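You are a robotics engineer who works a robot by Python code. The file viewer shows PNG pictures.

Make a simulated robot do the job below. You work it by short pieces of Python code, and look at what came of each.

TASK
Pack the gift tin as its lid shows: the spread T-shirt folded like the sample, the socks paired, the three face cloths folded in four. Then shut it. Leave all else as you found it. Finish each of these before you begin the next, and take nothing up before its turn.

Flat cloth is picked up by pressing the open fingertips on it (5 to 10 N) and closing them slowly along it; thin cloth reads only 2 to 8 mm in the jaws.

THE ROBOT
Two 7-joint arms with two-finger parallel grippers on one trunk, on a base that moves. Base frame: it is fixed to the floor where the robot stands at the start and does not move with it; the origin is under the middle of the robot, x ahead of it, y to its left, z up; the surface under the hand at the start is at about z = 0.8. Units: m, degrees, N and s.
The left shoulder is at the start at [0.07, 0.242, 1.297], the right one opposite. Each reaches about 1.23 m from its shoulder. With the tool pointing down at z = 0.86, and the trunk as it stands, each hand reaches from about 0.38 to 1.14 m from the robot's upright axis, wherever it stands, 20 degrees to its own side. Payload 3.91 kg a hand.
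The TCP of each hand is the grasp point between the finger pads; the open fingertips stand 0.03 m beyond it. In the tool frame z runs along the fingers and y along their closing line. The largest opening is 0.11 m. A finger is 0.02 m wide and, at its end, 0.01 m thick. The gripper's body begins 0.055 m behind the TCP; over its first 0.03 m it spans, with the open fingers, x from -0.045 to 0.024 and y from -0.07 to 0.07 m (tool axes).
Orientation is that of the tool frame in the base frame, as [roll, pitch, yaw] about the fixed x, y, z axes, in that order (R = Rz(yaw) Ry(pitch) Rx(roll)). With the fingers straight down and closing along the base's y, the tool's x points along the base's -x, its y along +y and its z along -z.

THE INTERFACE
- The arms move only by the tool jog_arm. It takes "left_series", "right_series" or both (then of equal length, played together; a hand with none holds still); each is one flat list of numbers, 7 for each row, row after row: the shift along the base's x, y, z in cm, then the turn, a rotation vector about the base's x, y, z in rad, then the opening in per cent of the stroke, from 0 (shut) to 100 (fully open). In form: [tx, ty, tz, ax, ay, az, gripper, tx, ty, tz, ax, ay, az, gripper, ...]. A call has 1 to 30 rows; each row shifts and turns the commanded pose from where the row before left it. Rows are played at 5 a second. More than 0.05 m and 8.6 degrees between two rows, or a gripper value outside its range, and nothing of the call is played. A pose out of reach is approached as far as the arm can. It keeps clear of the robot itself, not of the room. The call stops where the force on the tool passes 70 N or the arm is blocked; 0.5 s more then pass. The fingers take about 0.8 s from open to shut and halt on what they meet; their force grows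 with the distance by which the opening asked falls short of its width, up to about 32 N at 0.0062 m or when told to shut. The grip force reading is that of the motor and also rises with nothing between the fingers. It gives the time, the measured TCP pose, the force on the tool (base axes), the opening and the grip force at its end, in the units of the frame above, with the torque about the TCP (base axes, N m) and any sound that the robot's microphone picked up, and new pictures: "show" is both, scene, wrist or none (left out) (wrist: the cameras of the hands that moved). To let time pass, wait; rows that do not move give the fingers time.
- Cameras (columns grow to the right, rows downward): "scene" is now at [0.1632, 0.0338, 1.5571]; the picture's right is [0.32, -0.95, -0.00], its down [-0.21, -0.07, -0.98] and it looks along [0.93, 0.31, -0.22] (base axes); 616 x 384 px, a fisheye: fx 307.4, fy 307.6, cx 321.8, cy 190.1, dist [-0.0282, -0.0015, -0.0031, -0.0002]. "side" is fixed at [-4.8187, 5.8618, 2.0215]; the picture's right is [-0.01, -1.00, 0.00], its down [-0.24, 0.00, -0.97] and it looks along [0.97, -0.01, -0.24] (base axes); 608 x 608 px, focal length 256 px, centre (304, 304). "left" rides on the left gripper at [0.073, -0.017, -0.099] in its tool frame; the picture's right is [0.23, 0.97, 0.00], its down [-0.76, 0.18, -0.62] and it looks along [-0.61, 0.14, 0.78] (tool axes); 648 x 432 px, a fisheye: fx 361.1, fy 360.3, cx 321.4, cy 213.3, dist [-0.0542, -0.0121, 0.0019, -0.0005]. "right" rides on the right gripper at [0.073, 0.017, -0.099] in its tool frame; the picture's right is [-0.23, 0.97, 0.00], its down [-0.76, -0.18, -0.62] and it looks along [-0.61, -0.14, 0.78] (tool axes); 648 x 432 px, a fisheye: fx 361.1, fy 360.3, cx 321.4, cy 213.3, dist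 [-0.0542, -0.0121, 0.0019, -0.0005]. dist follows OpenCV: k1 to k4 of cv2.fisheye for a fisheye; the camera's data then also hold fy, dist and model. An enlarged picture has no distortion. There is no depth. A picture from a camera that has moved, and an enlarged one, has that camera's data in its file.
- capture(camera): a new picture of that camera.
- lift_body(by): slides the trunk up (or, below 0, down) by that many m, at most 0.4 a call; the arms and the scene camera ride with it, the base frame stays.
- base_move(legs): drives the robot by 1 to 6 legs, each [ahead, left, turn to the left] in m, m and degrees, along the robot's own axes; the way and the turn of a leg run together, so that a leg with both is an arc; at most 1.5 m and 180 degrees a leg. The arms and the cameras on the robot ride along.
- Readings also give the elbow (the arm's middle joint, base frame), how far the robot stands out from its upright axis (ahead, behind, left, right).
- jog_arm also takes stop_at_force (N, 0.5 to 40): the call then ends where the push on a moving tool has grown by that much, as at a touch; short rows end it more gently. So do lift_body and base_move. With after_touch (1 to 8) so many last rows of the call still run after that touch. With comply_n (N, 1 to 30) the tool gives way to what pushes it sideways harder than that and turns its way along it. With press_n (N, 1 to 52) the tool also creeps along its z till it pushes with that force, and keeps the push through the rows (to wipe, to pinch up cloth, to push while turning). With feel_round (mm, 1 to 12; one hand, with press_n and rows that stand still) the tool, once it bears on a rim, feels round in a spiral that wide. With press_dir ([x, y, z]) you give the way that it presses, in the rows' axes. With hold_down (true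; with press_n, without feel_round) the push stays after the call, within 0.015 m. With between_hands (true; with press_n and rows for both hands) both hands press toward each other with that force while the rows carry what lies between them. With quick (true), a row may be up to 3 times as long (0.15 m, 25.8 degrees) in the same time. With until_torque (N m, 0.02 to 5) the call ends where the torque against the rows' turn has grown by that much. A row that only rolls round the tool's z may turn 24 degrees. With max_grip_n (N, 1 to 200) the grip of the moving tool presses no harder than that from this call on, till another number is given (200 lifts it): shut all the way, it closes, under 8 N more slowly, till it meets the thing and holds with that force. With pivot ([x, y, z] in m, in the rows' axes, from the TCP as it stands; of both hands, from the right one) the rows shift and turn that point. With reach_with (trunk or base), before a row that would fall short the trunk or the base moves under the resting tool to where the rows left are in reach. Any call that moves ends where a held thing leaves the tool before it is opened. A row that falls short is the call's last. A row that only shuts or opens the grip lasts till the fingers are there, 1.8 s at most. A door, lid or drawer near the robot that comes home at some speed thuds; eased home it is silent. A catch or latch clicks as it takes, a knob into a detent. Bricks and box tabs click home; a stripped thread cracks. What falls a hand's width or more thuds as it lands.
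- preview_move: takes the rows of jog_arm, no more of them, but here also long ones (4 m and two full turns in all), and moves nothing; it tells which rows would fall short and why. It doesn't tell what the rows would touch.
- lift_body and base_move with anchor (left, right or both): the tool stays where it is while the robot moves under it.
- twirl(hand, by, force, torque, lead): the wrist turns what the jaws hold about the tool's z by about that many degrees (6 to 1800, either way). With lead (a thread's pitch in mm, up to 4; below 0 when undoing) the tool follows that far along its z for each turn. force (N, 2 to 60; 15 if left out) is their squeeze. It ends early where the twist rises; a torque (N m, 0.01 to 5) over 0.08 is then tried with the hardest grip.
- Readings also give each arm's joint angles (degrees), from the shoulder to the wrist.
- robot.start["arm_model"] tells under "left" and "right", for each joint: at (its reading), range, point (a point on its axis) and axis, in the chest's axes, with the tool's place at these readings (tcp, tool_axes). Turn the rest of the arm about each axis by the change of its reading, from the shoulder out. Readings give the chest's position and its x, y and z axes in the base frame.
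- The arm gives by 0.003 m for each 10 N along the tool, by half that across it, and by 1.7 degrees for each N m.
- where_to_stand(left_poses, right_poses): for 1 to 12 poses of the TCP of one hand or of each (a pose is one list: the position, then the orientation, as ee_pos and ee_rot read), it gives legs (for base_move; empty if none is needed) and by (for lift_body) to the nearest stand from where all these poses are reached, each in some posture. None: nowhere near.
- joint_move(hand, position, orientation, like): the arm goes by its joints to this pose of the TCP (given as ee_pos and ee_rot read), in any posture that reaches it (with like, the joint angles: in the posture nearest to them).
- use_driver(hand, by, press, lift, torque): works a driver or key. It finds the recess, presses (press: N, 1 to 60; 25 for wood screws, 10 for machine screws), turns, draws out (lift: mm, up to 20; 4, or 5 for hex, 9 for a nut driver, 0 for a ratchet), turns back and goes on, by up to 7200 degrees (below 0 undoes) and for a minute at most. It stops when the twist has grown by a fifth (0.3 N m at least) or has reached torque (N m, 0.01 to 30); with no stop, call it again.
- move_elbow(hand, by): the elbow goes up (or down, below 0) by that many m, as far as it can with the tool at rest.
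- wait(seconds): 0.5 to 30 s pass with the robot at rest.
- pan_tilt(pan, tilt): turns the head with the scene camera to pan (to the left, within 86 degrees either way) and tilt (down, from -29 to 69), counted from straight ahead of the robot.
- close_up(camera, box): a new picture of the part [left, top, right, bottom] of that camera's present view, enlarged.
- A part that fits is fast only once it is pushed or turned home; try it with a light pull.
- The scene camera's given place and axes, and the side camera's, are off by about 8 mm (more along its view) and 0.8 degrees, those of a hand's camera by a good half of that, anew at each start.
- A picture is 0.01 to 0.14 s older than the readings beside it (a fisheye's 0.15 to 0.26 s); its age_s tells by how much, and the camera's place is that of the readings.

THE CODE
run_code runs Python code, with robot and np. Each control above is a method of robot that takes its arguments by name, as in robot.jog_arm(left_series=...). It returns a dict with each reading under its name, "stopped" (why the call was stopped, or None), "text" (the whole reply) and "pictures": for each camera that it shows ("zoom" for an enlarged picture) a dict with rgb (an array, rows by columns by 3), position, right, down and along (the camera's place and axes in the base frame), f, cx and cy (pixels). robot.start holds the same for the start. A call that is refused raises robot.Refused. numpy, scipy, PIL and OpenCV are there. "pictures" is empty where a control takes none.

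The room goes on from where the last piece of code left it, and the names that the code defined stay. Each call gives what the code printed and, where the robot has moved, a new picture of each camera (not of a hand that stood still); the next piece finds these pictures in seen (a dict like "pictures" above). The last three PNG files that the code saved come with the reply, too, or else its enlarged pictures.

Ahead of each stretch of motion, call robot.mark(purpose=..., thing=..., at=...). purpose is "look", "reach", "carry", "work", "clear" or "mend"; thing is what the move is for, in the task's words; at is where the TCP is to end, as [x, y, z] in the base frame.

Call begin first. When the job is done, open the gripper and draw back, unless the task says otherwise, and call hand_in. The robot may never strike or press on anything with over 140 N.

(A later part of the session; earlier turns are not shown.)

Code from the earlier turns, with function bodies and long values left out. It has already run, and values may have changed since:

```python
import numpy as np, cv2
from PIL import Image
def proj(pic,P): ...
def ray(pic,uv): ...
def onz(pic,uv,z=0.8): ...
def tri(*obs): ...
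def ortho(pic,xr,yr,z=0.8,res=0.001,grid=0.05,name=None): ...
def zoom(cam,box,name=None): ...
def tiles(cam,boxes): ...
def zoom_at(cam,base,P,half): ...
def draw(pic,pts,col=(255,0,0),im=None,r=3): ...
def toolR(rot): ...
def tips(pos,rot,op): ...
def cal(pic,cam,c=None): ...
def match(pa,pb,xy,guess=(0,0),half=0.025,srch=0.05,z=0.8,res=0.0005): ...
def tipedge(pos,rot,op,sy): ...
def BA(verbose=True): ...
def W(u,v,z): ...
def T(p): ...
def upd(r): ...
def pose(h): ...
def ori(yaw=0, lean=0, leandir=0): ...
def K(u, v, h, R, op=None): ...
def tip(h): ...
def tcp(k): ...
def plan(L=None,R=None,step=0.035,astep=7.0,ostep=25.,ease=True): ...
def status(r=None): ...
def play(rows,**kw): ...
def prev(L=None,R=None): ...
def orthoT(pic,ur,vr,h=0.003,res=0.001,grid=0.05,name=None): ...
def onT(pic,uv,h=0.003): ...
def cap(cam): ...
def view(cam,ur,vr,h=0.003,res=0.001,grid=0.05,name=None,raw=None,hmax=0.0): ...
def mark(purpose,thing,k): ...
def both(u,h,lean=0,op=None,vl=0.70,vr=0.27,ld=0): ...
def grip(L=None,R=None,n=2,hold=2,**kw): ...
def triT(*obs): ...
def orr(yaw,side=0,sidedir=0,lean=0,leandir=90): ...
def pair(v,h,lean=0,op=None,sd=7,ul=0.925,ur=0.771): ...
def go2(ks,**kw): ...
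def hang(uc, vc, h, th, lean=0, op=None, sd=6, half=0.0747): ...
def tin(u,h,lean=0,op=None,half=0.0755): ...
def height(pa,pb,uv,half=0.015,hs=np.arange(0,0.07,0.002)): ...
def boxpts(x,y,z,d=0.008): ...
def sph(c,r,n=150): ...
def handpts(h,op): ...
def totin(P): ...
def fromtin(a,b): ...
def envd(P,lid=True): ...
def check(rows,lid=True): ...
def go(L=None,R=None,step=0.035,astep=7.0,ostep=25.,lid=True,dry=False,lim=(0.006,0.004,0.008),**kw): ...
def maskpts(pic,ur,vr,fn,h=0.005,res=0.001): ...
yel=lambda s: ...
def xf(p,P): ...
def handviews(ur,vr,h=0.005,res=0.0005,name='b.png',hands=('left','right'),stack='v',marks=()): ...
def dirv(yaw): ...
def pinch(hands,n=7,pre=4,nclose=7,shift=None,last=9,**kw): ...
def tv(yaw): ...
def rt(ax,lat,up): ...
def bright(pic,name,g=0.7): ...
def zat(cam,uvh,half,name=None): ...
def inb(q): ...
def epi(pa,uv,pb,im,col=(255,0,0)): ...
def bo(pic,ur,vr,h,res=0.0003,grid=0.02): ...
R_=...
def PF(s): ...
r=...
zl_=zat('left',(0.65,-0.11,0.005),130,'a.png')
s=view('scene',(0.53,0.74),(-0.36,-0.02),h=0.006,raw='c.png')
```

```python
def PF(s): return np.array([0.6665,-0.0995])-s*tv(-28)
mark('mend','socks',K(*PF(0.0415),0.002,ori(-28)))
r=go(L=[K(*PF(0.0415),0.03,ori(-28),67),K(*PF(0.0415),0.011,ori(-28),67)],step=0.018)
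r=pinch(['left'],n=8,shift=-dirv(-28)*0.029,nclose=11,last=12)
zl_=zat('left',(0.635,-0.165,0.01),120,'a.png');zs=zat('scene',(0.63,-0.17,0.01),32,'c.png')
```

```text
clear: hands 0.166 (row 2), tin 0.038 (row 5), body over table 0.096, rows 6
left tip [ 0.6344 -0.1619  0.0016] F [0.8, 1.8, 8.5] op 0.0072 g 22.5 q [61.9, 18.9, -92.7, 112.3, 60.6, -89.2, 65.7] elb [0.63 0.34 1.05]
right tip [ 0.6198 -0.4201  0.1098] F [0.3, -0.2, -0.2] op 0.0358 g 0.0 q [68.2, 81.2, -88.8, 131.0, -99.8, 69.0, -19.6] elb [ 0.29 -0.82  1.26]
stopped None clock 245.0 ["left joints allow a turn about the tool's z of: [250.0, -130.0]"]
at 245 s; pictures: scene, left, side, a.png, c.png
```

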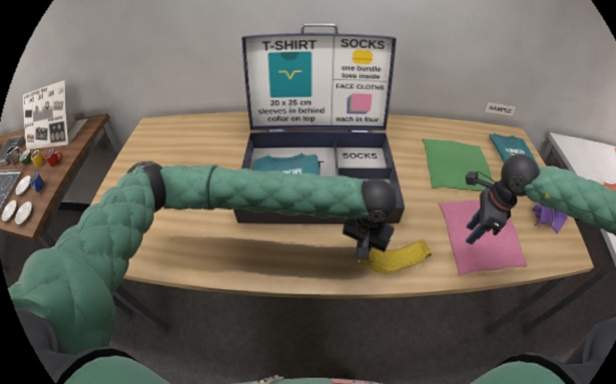

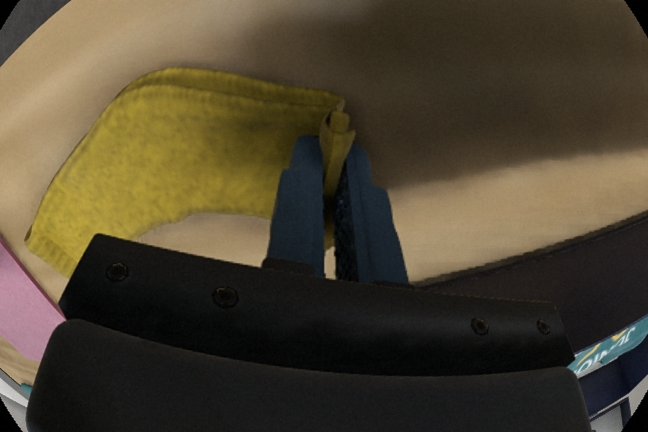

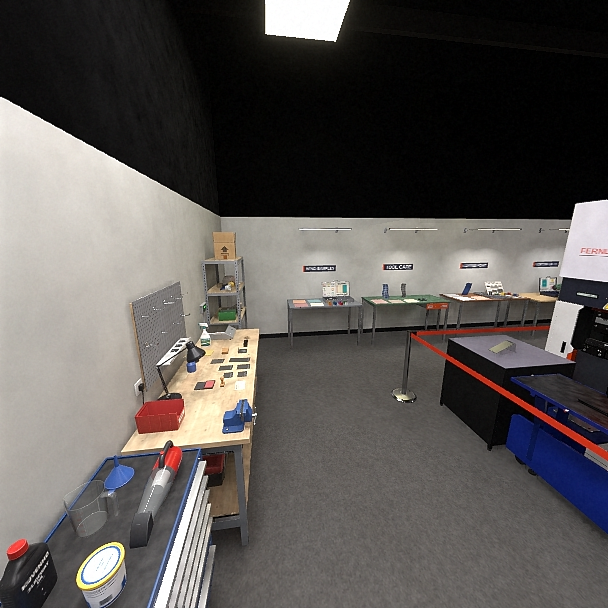

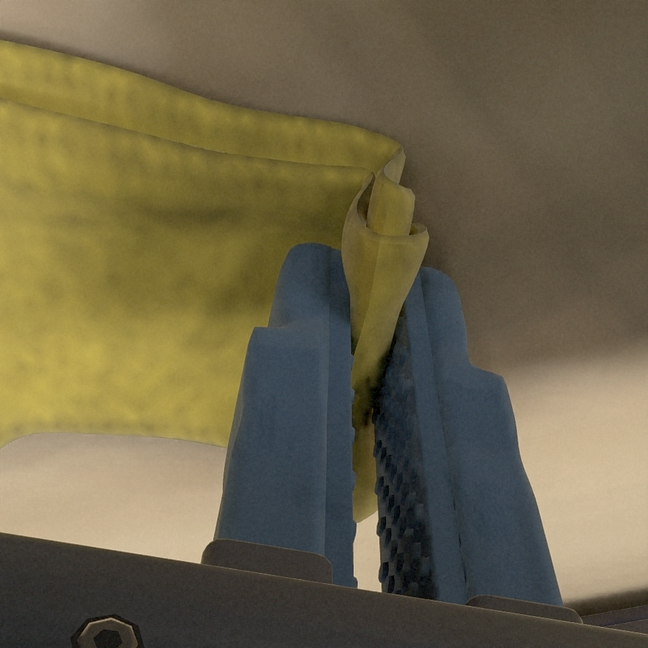

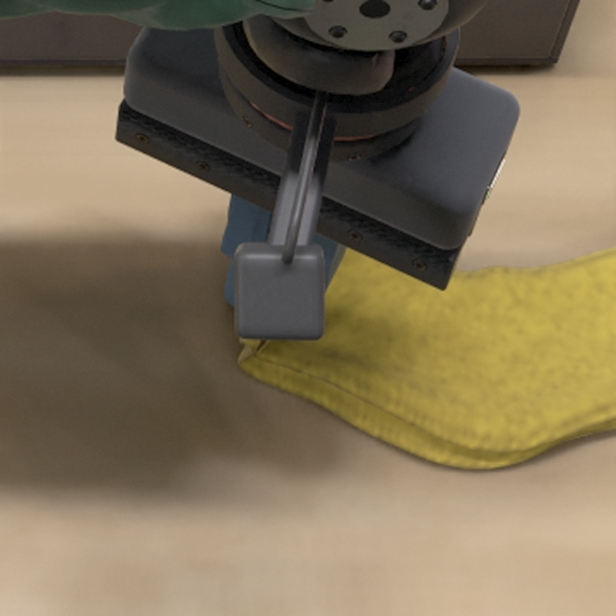

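```python
mark('mend','socks',K(0.624,-0.226,0.02,ori(3,18,270)))
L_=[K(0.633,-0.165,0.02,ori(-25)),K(0.628,-0.186,0.038,ori(-15,4,260)),K(0.625,-0.212,0.037,ori(-4,12,268)),K(0.624,-0.227,0.021,ori(3,18,272))]
R_=[K(0.62,-0.45,0.115,ori(-105,10,270)),K(0.62,-0.48,0.12,ori(-100,8,270)),K(0.62,-0.51,0.12,ori(-95,6,270)),K(0.62,-0.53,0.12,ori(-90,5,270))]
r=go(L=L_,R=R_,step=0.014);status(r)
zl_=zat('left',(0.62,-0.225,0.01),130,'a.png');zs=zat('scene',(0.62,-0.23,0.01),32,'c.png')
```

```text
clear: hands 0.097 (row 9), tin 0.047 (row 0), body over table 0.081, rows 10
left tip [ 0.6234 -0.2267  0.0181] F [-0.1, -0.2, -0.1] op 0.007 g 21.9 q [68.8, 4.1, -99.3, 101.7, 70.1, -101.9, 103.2] elb [0.67 0.2  1.1 ]
right tip [ 0.6202 -0.5303  0.1199] F [-0.3, 0.2, -0.2] op 0.0358 g 0.0 q [68.1, 88.7, -87.3, 127.0, -98.9, 71.8, -50.4] elb [ 0.22 -0.83  1.28]
stopped None clock 247.5 ["left joints allow a turn about the tool's z of: [270.0, -70.0]", "right joints allow a turn about the tool's z of: [220.0, -120.0]"]
at 248 s; pictures: scene, right, left, side, a.png, c.png
```

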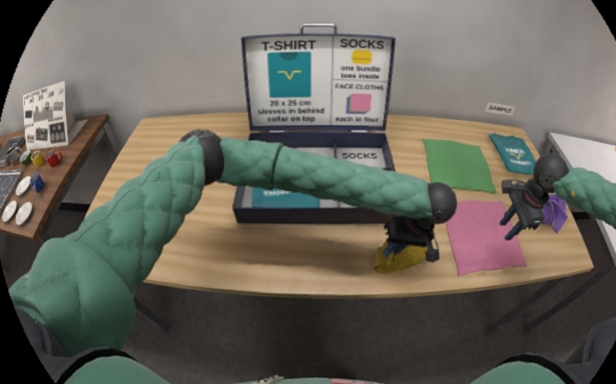

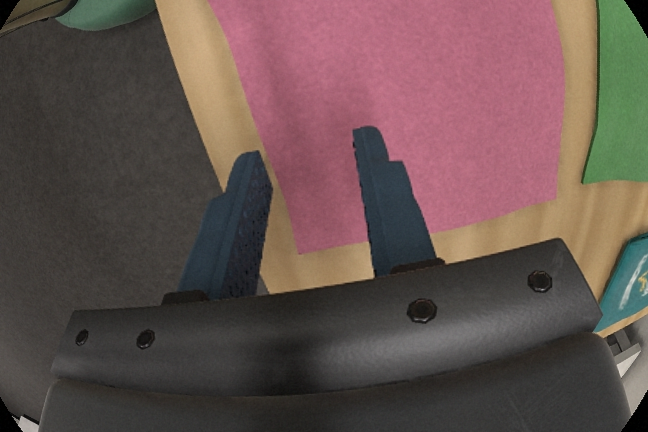

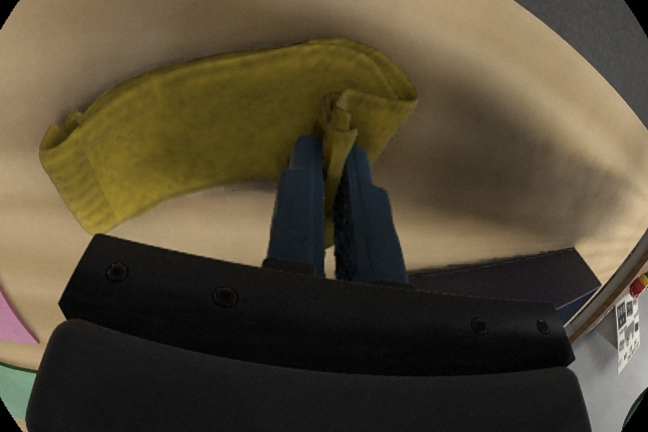

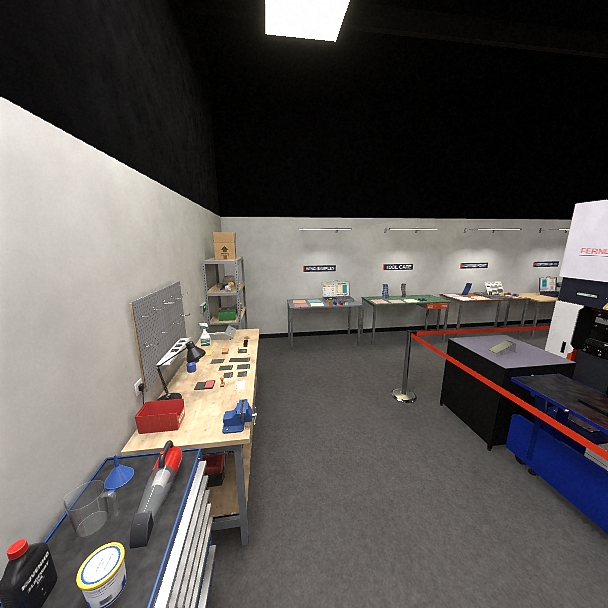

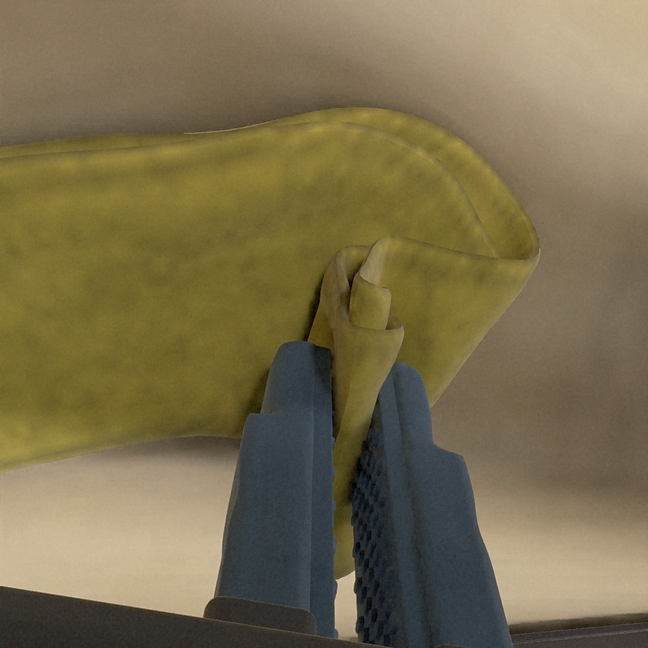

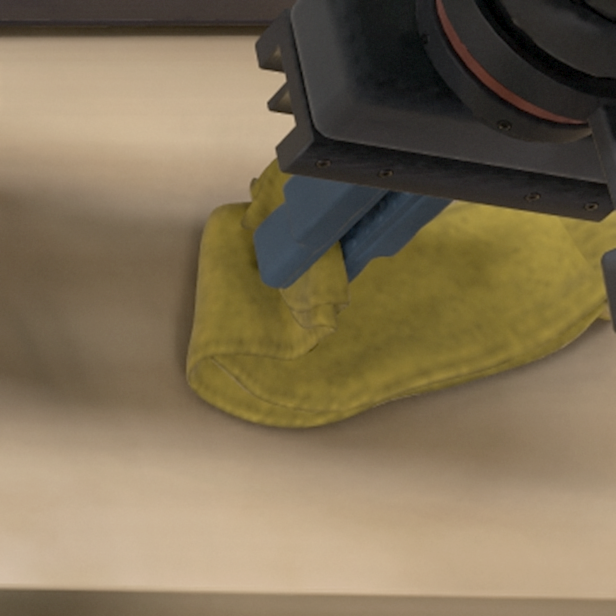

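```python
L_=[K(0.6225,-0.229,0.015,ori(3,14,272),12),K(0.623,-0.237,0.017,ori(3,8,272),26),K(0.623,-0.237,0.055,ori(0,4,272),30),K(0.62,-0.198,0.06,ori(-12),40)]
r=go(L=L_,step=[0.006,0.006,0.014,0.02],ostep=8);status(r)
zl_=zat('left',(0.62,-0.235,0.01),110,'a.png');zs=zat('scene',(0.62,-0.25,0.01),36,'c.png')
Image.fromarray(np.hstack([bo(zs,(0.55,0.70),(-0.36,-0.16),0.012,0.00035),bo(cap('left'),(0.55,0.70),(-0.36,-0.16),0.012,0.00035)])).save('b.png')
```

```text
clear: hands 0.101 (row 0), tin 0.068 (row 0), body over table 0.078, rows 10
left tip [ 0.6201 -0.1983  0.0598] F [0.0, 0.2, -0.2] op 0.0411 g 0.1 q [69.1, 15.0, -94.7, 113.9, 67.4, -88.7, 87.2] elb [0.66 0.31 1.11]
right tip [ 0.6203 -0.5312  0.1193] F [0.3, -0.1, -0.2] op 0.0358 g 0.0 q [68.0, 88.7, -87.3, 126.8, -98.7, 71.7, -51.2] elb [ 0.22 -0.83  1.28]
stopped None clock 250.2 ["left joints allow a turn about the tool's z of: [260.0, -100.0]"]
at 250 s; pictures: scene, left, side, a.png, c.png, b.png
```

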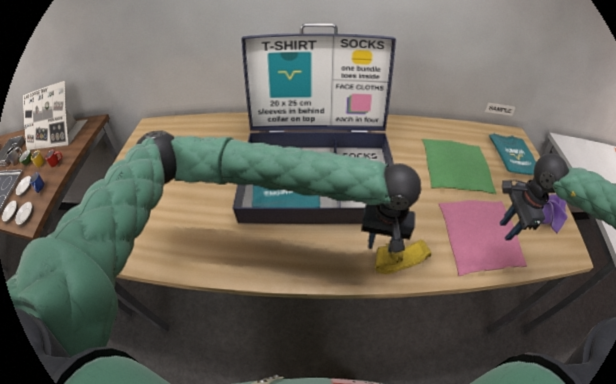

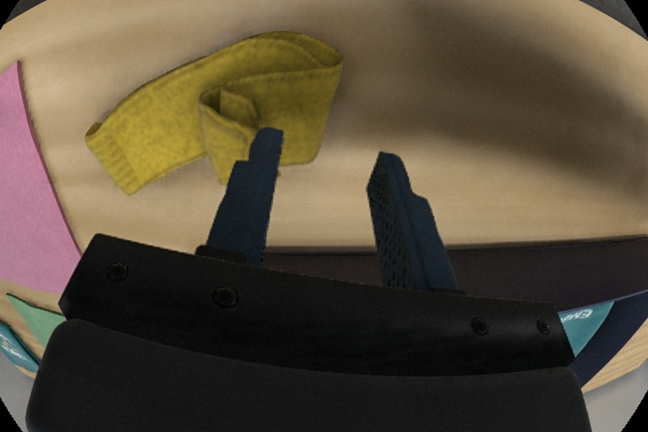

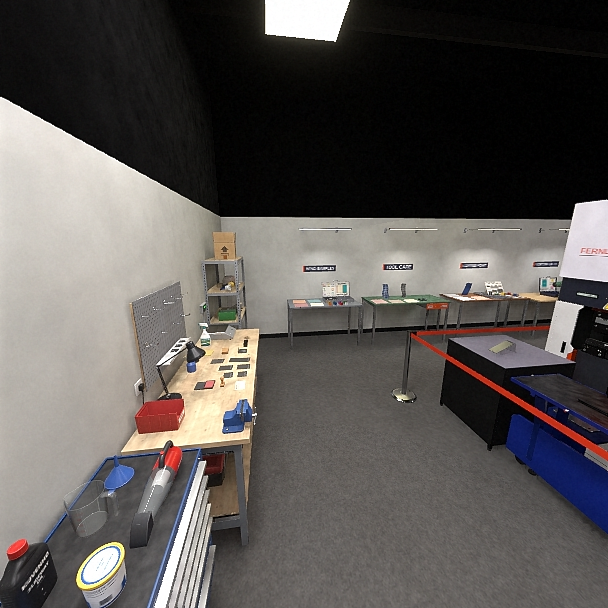

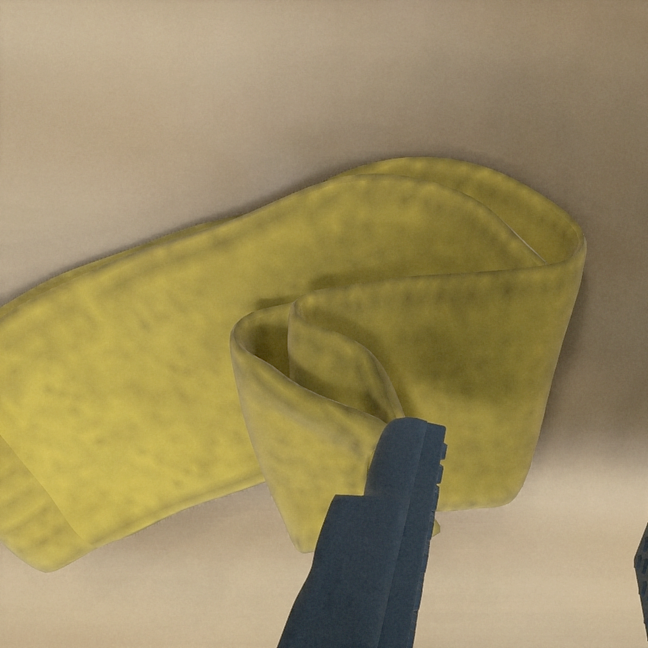

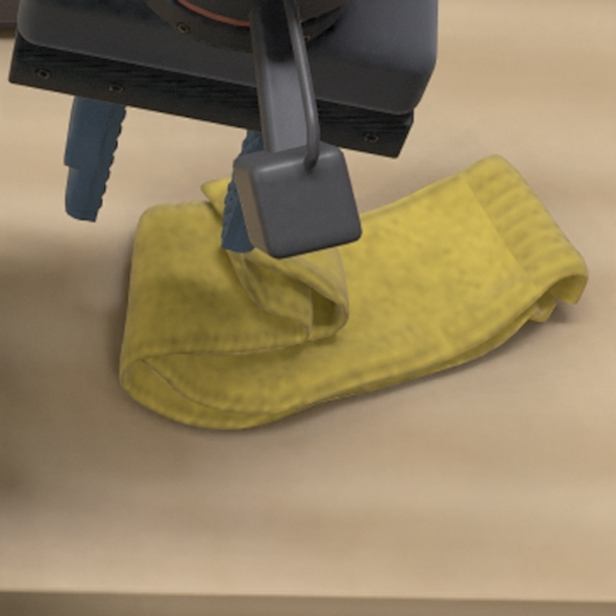

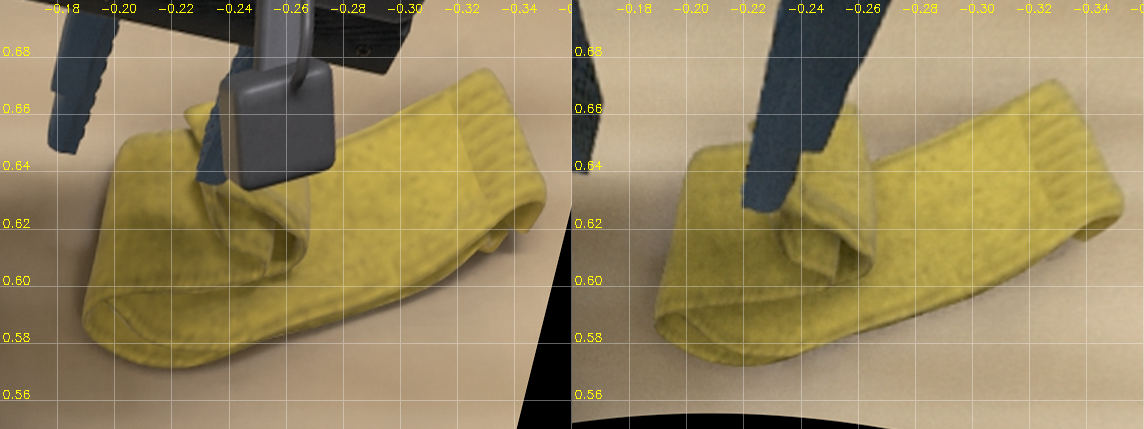

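```python
c0=np.array([0.6205,-0.1995])
r=go(L=[K(*c0,0.035,ori(-12,6,78),35),K(*c0,0.013,ori(-12,6,78),35)],step=0.016)
r=pinch(['left'],n=8,shift=-dirv(-12)*0.0125,nclose=7,last=13,press_dir=[0,0,-1])
zl_=zat('left',(0.62,-0.235,0.01),130,'a.png')
L_=[K(0.618,-0.219,0.028,ori(-9,2,78)),K(0.62,-0.243,0.051,ori(-2,4,268))]
r=go(L=L_,step=0.011);status(r)
zl_=zat('left',(0.62,-0.25,0.03),140,'b.png');zs=zat('scene',(0.62,-0.26,0.02),36,'c.png')
```

```text
clear: hands 0.182 (row 0), tin 0.063 (row 4), body over table 0.090, rows 5
left tip [ 0.618  -0.2114  0.0044] F [0.1, 2.5, 9.1] op 0.0046 g 8.0 q [64.4, 16.0, -95.9, 111.6, 62.1, -81.1, 85.6] elb [0.64 0.31 1.07]
right tip [ 0.6205 -0.5307  0.1196] F [0.0, -0.4, -0.1] op 0.0358 g 0.1 q [68.0, 88.6, -87.3, 126.7, -98.6, 71.7, -51.2] elb [ 0.22 -0.83  1.28]
stopped None clock 254.2 ["left joints allow a turn about the tool's z of: [270.0, -120.0]"]
clear: hands 0.130 (row 6), tin 0.067 (row 0), body over table 0.088, rows 7
left tip [ 0.6196 -0.2435  0.0483] F [-0.1, 0.0, -0.4] op 0.0043 g 6.7 q [67.6, 8.3, -94.5, 107.9, 66.7, -93.8, 97.6] elb [0.67 0.24 1.09]
right tip [ 0.6204 -0.5308  0.1197] F [0.1, -0.3, 0.0] op 0.0358 g 0.0 q [68.0, 88.7, -87.2, 126.9, -98.7, 71.8, -51.1] elb [ 0.22 -0.83  1.28]
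stopped None clock 256.1 ["left joints allow a turn about the tool's z of: [270.0, -90.0]"]
at 256 s; pictures: scene, left, side, a.png, b.png, c.png
```

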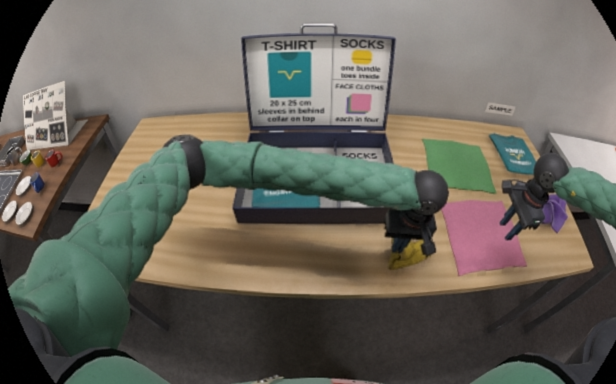

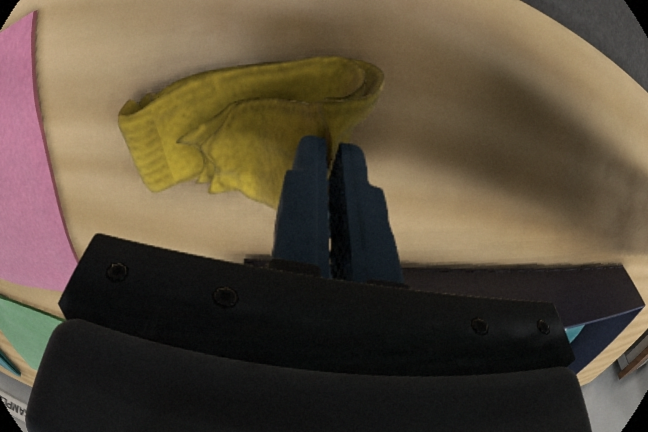

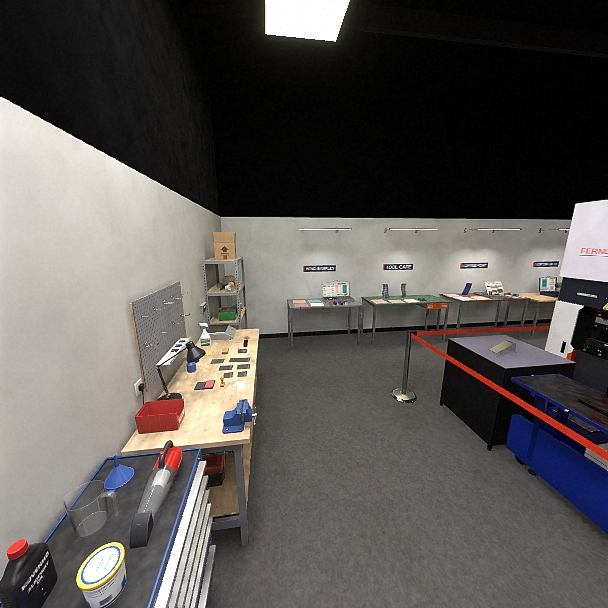

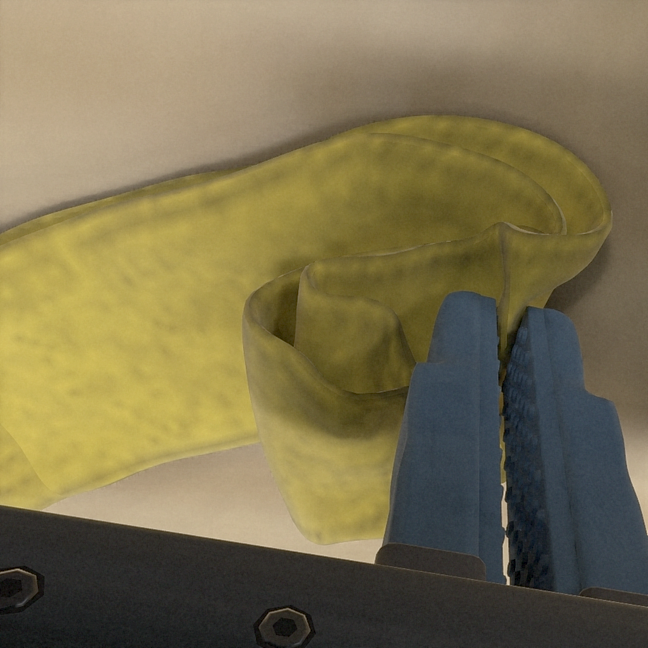

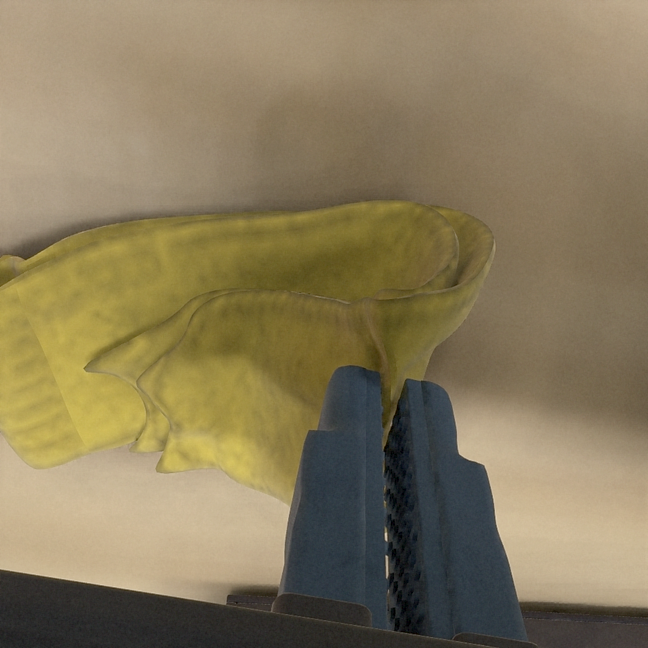

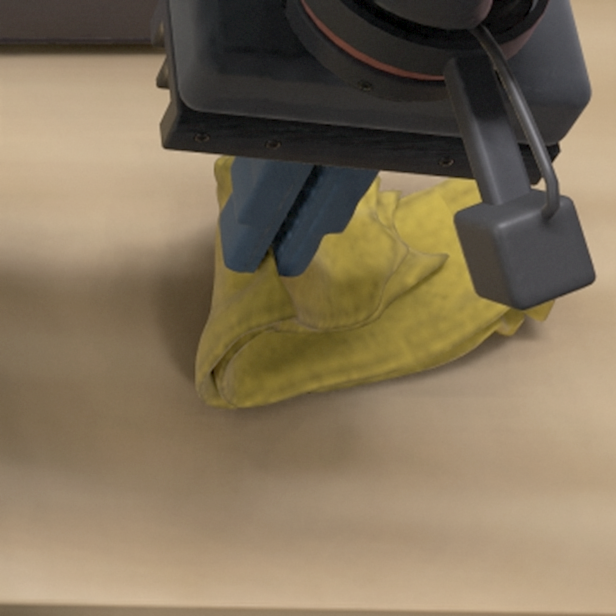

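```python
import inspect
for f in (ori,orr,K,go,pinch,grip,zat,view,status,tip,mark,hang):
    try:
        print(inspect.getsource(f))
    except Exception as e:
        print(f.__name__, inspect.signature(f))
print(tip('left'),tip('right'))
zat('scene',(0.62,-0.28,0.02),0.14,'a.png')
zat('left',(0.62,-0.28,0.02),0.10,'b.png')
zat('right',(0.62,-0.28,0.02),0.10,'c.png')
```

```text
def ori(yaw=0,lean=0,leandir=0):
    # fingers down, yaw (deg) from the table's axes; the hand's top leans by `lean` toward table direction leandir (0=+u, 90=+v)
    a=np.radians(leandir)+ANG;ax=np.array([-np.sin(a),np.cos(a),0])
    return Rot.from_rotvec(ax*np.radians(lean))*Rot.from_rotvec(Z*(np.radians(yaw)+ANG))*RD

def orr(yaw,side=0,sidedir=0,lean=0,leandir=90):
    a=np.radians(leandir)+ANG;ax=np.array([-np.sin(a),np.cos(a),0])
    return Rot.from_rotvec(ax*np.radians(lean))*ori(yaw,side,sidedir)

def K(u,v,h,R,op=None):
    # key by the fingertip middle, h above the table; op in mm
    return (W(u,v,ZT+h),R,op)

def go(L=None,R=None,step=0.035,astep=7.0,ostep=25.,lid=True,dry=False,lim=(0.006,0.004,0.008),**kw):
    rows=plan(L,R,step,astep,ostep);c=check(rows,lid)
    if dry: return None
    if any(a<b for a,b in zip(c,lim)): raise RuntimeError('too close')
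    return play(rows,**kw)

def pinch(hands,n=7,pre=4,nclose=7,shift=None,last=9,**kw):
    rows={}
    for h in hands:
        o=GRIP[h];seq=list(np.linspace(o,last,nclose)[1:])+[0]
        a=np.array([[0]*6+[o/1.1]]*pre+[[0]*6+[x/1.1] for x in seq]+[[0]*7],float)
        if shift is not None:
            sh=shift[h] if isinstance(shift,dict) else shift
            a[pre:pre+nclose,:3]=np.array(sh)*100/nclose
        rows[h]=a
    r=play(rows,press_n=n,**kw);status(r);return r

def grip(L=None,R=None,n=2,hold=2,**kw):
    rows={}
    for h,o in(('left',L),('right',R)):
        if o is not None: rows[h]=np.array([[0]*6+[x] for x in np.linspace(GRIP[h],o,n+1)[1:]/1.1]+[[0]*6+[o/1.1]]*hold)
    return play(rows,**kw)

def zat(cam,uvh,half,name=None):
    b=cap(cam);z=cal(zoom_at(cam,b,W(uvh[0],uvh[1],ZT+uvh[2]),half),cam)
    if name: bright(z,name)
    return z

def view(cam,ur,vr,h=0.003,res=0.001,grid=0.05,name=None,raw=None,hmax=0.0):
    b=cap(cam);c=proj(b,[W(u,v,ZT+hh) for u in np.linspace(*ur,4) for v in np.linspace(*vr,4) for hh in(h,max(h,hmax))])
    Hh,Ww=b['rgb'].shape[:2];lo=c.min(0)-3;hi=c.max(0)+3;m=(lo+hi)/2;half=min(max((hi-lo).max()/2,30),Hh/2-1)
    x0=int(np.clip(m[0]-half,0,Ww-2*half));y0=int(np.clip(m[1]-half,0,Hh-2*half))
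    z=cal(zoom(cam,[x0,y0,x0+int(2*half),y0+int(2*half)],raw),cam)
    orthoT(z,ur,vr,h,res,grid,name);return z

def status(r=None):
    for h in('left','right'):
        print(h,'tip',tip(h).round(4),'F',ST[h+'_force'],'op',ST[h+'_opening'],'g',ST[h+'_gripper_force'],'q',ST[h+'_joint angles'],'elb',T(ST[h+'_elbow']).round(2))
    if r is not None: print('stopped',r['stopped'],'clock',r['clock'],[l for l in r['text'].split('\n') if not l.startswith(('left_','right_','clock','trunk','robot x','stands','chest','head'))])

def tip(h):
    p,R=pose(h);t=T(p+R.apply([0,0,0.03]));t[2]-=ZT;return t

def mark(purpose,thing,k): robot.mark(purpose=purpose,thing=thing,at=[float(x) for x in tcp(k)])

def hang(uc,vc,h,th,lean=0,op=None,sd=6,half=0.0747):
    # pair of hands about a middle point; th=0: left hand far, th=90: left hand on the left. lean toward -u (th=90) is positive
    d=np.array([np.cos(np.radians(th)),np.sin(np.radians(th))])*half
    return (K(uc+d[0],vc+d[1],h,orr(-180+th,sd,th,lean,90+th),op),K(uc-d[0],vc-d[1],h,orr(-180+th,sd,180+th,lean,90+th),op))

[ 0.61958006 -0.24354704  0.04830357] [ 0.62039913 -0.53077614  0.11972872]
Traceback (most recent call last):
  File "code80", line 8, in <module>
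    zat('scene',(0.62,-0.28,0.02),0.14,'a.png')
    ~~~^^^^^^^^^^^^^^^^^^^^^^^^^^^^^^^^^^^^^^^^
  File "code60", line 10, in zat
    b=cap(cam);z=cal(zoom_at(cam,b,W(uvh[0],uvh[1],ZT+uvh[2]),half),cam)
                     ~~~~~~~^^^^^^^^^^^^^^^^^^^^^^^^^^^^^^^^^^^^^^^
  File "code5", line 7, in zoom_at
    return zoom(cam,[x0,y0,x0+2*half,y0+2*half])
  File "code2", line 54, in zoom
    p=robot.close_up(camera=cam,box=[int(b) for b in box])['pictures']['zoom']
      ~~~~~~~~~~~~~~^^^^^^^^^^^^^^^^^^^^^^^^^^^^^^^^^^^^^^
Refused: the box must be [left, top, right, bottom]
at 256 s; pictures: none, as the robot has not moved
```

```python
zat('scene',(0.62,-0.28,0.02),45,'a.png')
zat('left',(0.62,-0.28,0.02),150,'b.png')
zat('right',(0.62,-0.28,0.02),90,'c.png');
```

```text
at 256 s; pictures: a.png, b.png, c.png
```

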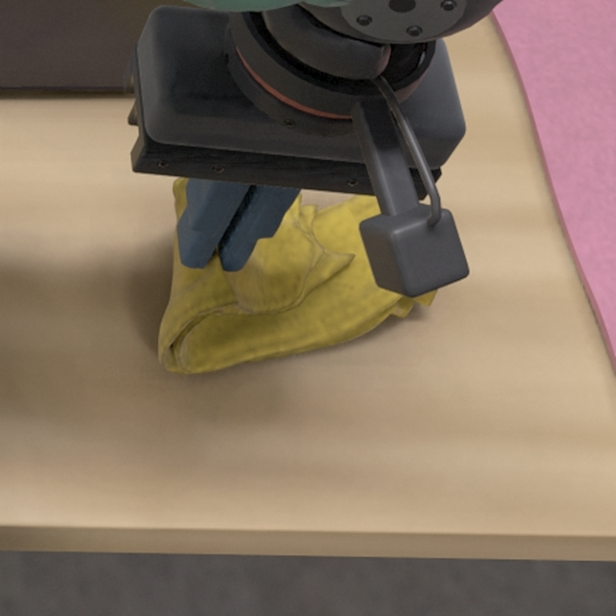

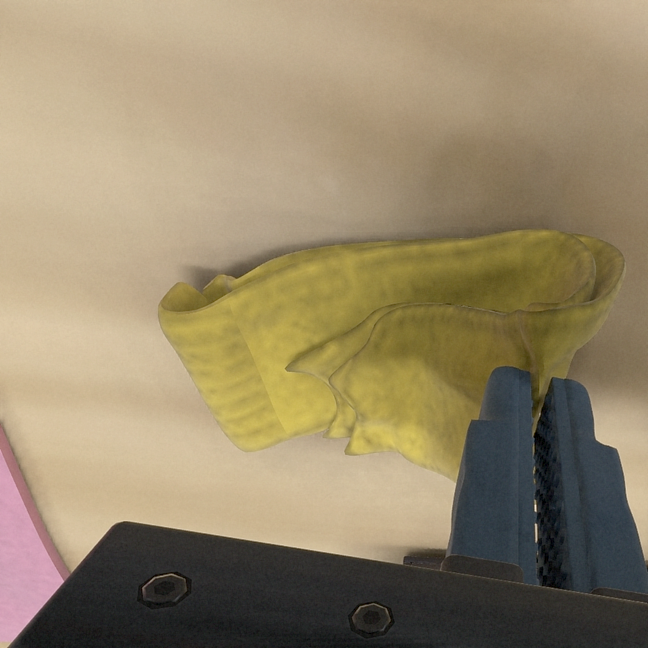

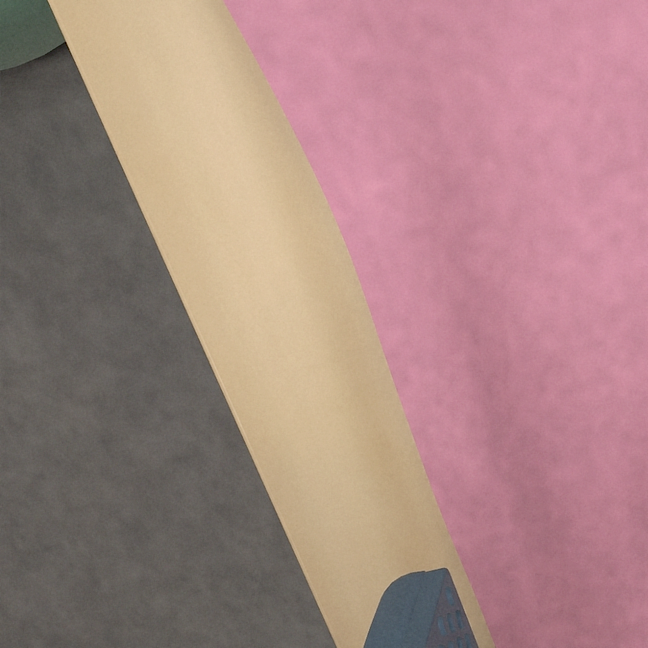

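```python
s=cap('scene');bright(s,'a.png')
zs=zat('scene',(0.62,-0.28,0.02),45)
zl=zat('left',(0.62,-0.28,0.02),150)
print(triT((zs,(353,256)),(zl,(286,370))))
print(triT((zs,(172,372)),(zl,(603,238))))
print(triT((zs,(238,315)),(zl,(522,315))))
z=zat('scene',(1.08,-0.15,0.24),60,'b.png')
import os,glob
print(sorted(glob.glob('*.png')), os.getcwd())
```

```text
(array([ 0.6308, -0.3107,  0.0278]), array([0.001, 0.001]))
(array([ 0.58  , -0.2269,  0.0203]), array([0., 0.]))
(array([ 0.5923, -0.2494,  0.0496]), array([0.0013, 0.0013]))
['a.png', 'b.png', 'c.png', 'lid.png', 'o.png', 's.png', 'sample.png', 'socks.png'] /workdir/runs/start0
at 256 s; pictures: a.png, b.png
```

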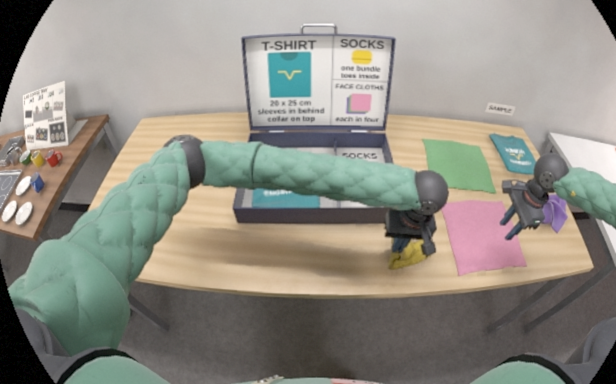

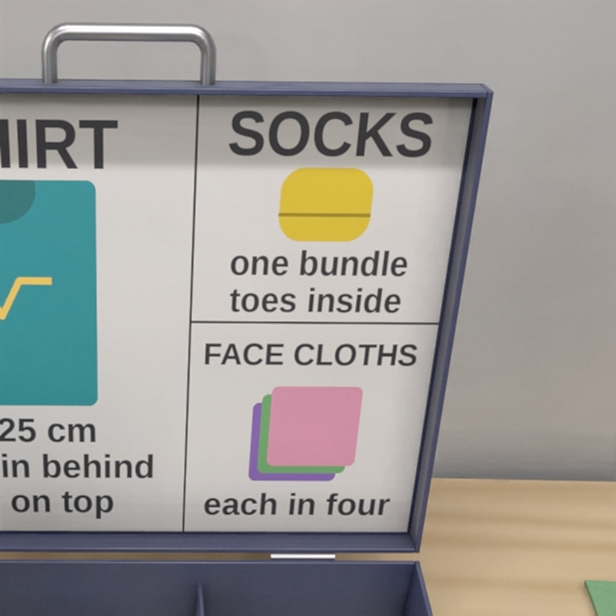

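```python
zs=zat('scene',(0.635,-0.29,0.02),32,'a.png')
zl=zat('left',(0.635,-0.29,0.02),100,'c.png')
pl=cap('left')
A=bo(pl,(0.56,0.70),(-0.38,-0.19),0.03);B=bo(pl,(0.56,0.70),(-0.38,-0.19),0.008)
Image.fromarray(np.vstack([A,B])).save('b.png')
```

```text
at 256 s; pictures: a.png, c.png, b.png
```

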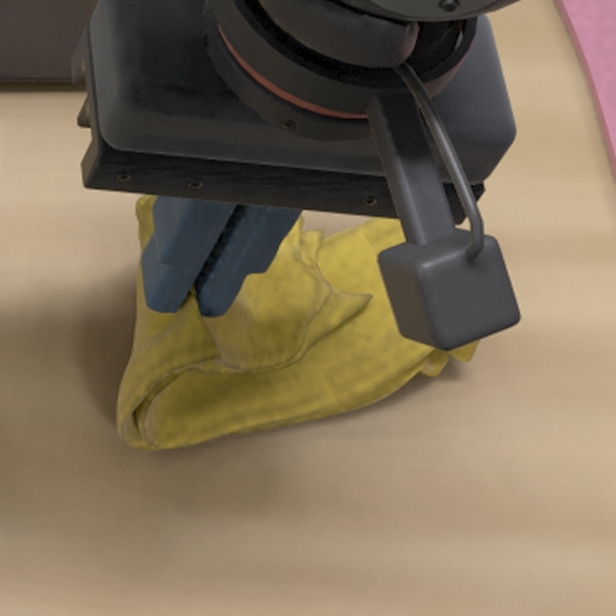

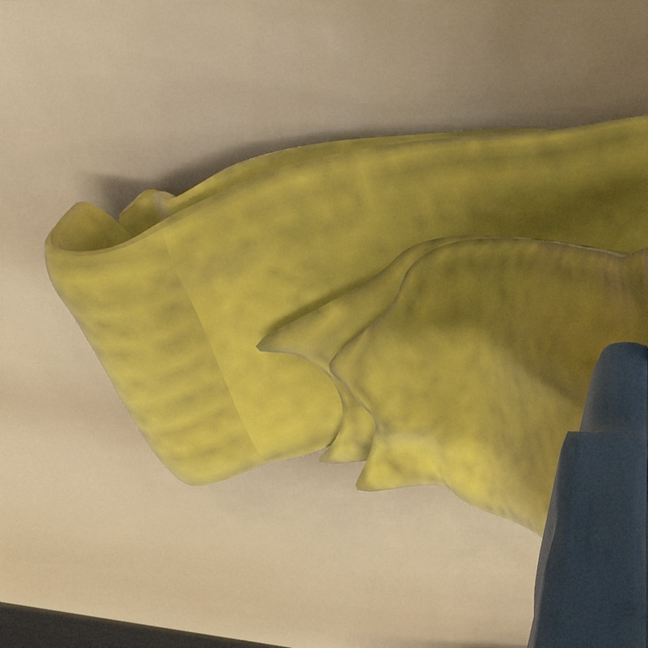

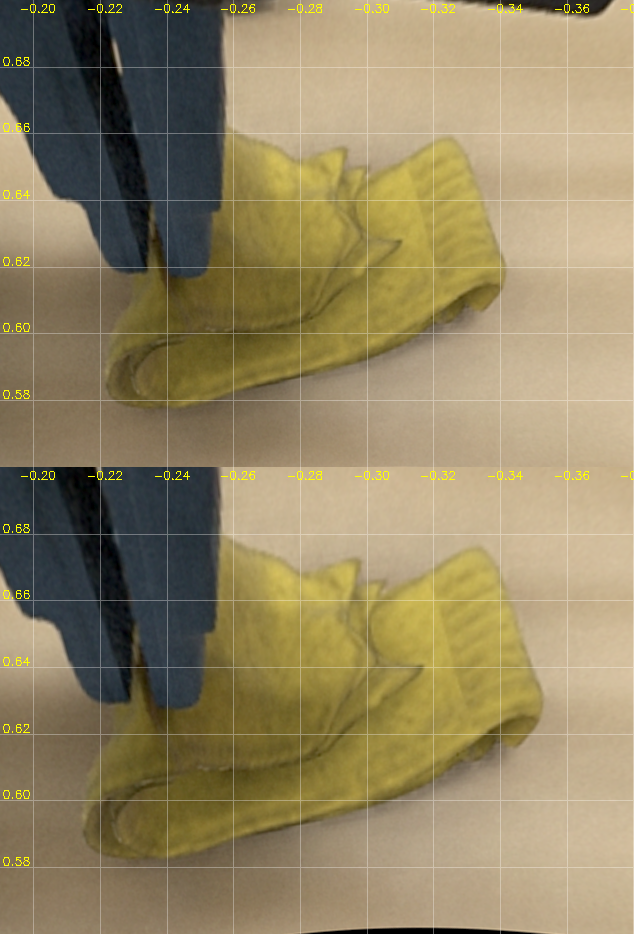

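```python
status()
print(robot.start['arm_model']['left'] if False else [ (j['range']) for j in robot.start['arm_model']['left']['joints']] if 'joints' in robot.start['arm_model']['left'] else robot.start['arm_model']['left'])
for ln in (45,55,65):
    Lk=[K(0.617,-0.238,0.068,ori(6,ln*0.7,276)),K(0.614,-0.238,0.066,ori(10,ln,280)),K(0.616,-0.262,0.052,ori(12,ln,282)),K(0.620,-0.29,0.044,ori(13,ln*0.8,283)),K(0.623,-0.302,0.032,ori(13,35,283))]
    Rk=[K(0.62,-0.62,0.13,ori(-90,5,270))]+[K(0.62,-0.70,0.14,ori(-90,5,270))]*4
    print(ln);go(L=Lk,R=Rk,dry=True,step=0.012);prev(Lk,Rk)
```

```text
left tip [ 0.6196 -0.2435  0.0483] F [-0.1, 0.0, -0.4] op 0.0043 g 6.7 q [67.6, 8.3, -94.5, 107.9, 66.7, -93.8, 97.6] elb [0.67 0.24 1.09]
right tip [ 0.6204 -0.5308  0.1197] F [0.1, -0.3, 0.0] op 0.0358 g 0.0 q [68.0, 88.7, -87.2, 126.9, -98.7, 71.8, -51.1] elb [ 0.22 -0.83  1.28]
{'at': [95.37, 60.03, -81.48, 98.02, 94.23, -102.27, 38.62], 'range': [[-66.0, 170.0], [-23.0, 147.0], [-147.0, 147.0], [2.0, 144.0], [-164.0, 164.0], [-115.0, 115.0], [-172.0, 172.0]], 'point': [[0.0575, 0.1549, 0.0014], [0.0575, 0.2416, 0.0015], [0.1381, 0.3821, 0.01], [0.3573, 0.6917, 0.0385], [0.5012, 0.6235, 0.0777], [0.7589, 0.4163, 0.1544], [0.7599, 0.4164, 0.0994]], 'axis': [[0.0, -1.0, -0.0007], [-0.1033, -0.0007, 0.9947], [-0.4969, -0.8662, -0.0522], [0.2298, -0.0733, -0.9705], [-0.7593, 0.6103, -0.2259], [-0.6241, -0.7812, -0.0127], [-0.0187, -0.0013, 0.9998]], 'slides': [False, False, False, False, False, False, False], 'tcp': [0.7624, 0.4166, -0.0356], 'tool_axes': [[-0.9998, 0.0001, -0.0187], [0.0001, 1.0, 0.0013], [0.0187, 0.0013, -0.9998]]}
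45
clear: hands 0.125 (row 4), tin 0.080 (row 14), body over table 0.063, rows 22
every row is in reach
55
clear: hands 0.106 (row 7), tin 0.077 (row 14), body over table 0.046, rows 22
every row is in reach
65
clear: hands 0.091 (row 6), tin 0.076 (row 14), body over table 0.027, rows 23
left hand would fall short: row 9 (row 9: the arm would meet the robot's body; short by 0.015 m and 2.0 degrees; another posture of the arm reaches the last pose; with reach_with the robot looks for a place from which the rows are in reach)
at 256 s; pictures: scene, side
```

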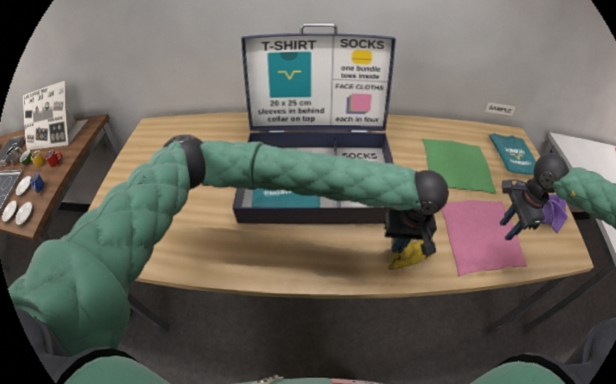

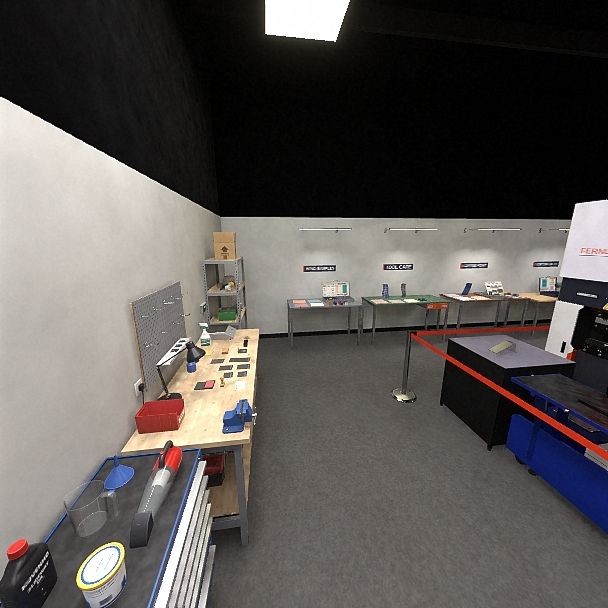

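```python
ln=55
Lk=[K(0.617,-0.238,0.064,ori(6,ln*0.6,276)),K(0.614,-0.238,0.066,ori(10,ln,280))]
Rk=[K(0.62,-0.60,0.125,ori(-90,5,270)),K(0.62,-0.66,0.13,ori(-90,5,270))]
mark('work','socks',Lk[-1])
r=go(L=Lk,R=Rk,step=0.025,astep=6);status(r)
zs=zat('scene',(0.625,-0.27,0.03),36,'a.png')
zl=zat('left',(0.625,-0.27,0.03),130,'b.png')
```

```text
clear: hands 0.101 (row 6), tin 0.077 (row 10), body over table 0.059, rows 11
left tip [ 0.6144 -0.2381  0.0658] F [-0.2, 0.0, -0.3] op 0.0039 g 5.0 q [86.1, -15.7, -120.5, 83.6, 106.7, -112.2, 109.2] elb [0.68 0.02 1.25]
right tip [ 0.6199 -0.6598  0.1299] F [0.2, -0.2, 0.1] op 0.0358 g 0.1 q [67.9, 95.6, -86.3, 117.9, -92.5, 70.8, -67.4] elb [ 0.16 -0.83  1.31]
stopped None clock 259.2 ["left joints allow a turn about the tool's z of: [280.0, -60.0]", "right joints allow a turn about the tool's z of: [240.0, -100.0]"]
at 259 s; pictures: scene, right, left, side, a.png, b.png
```

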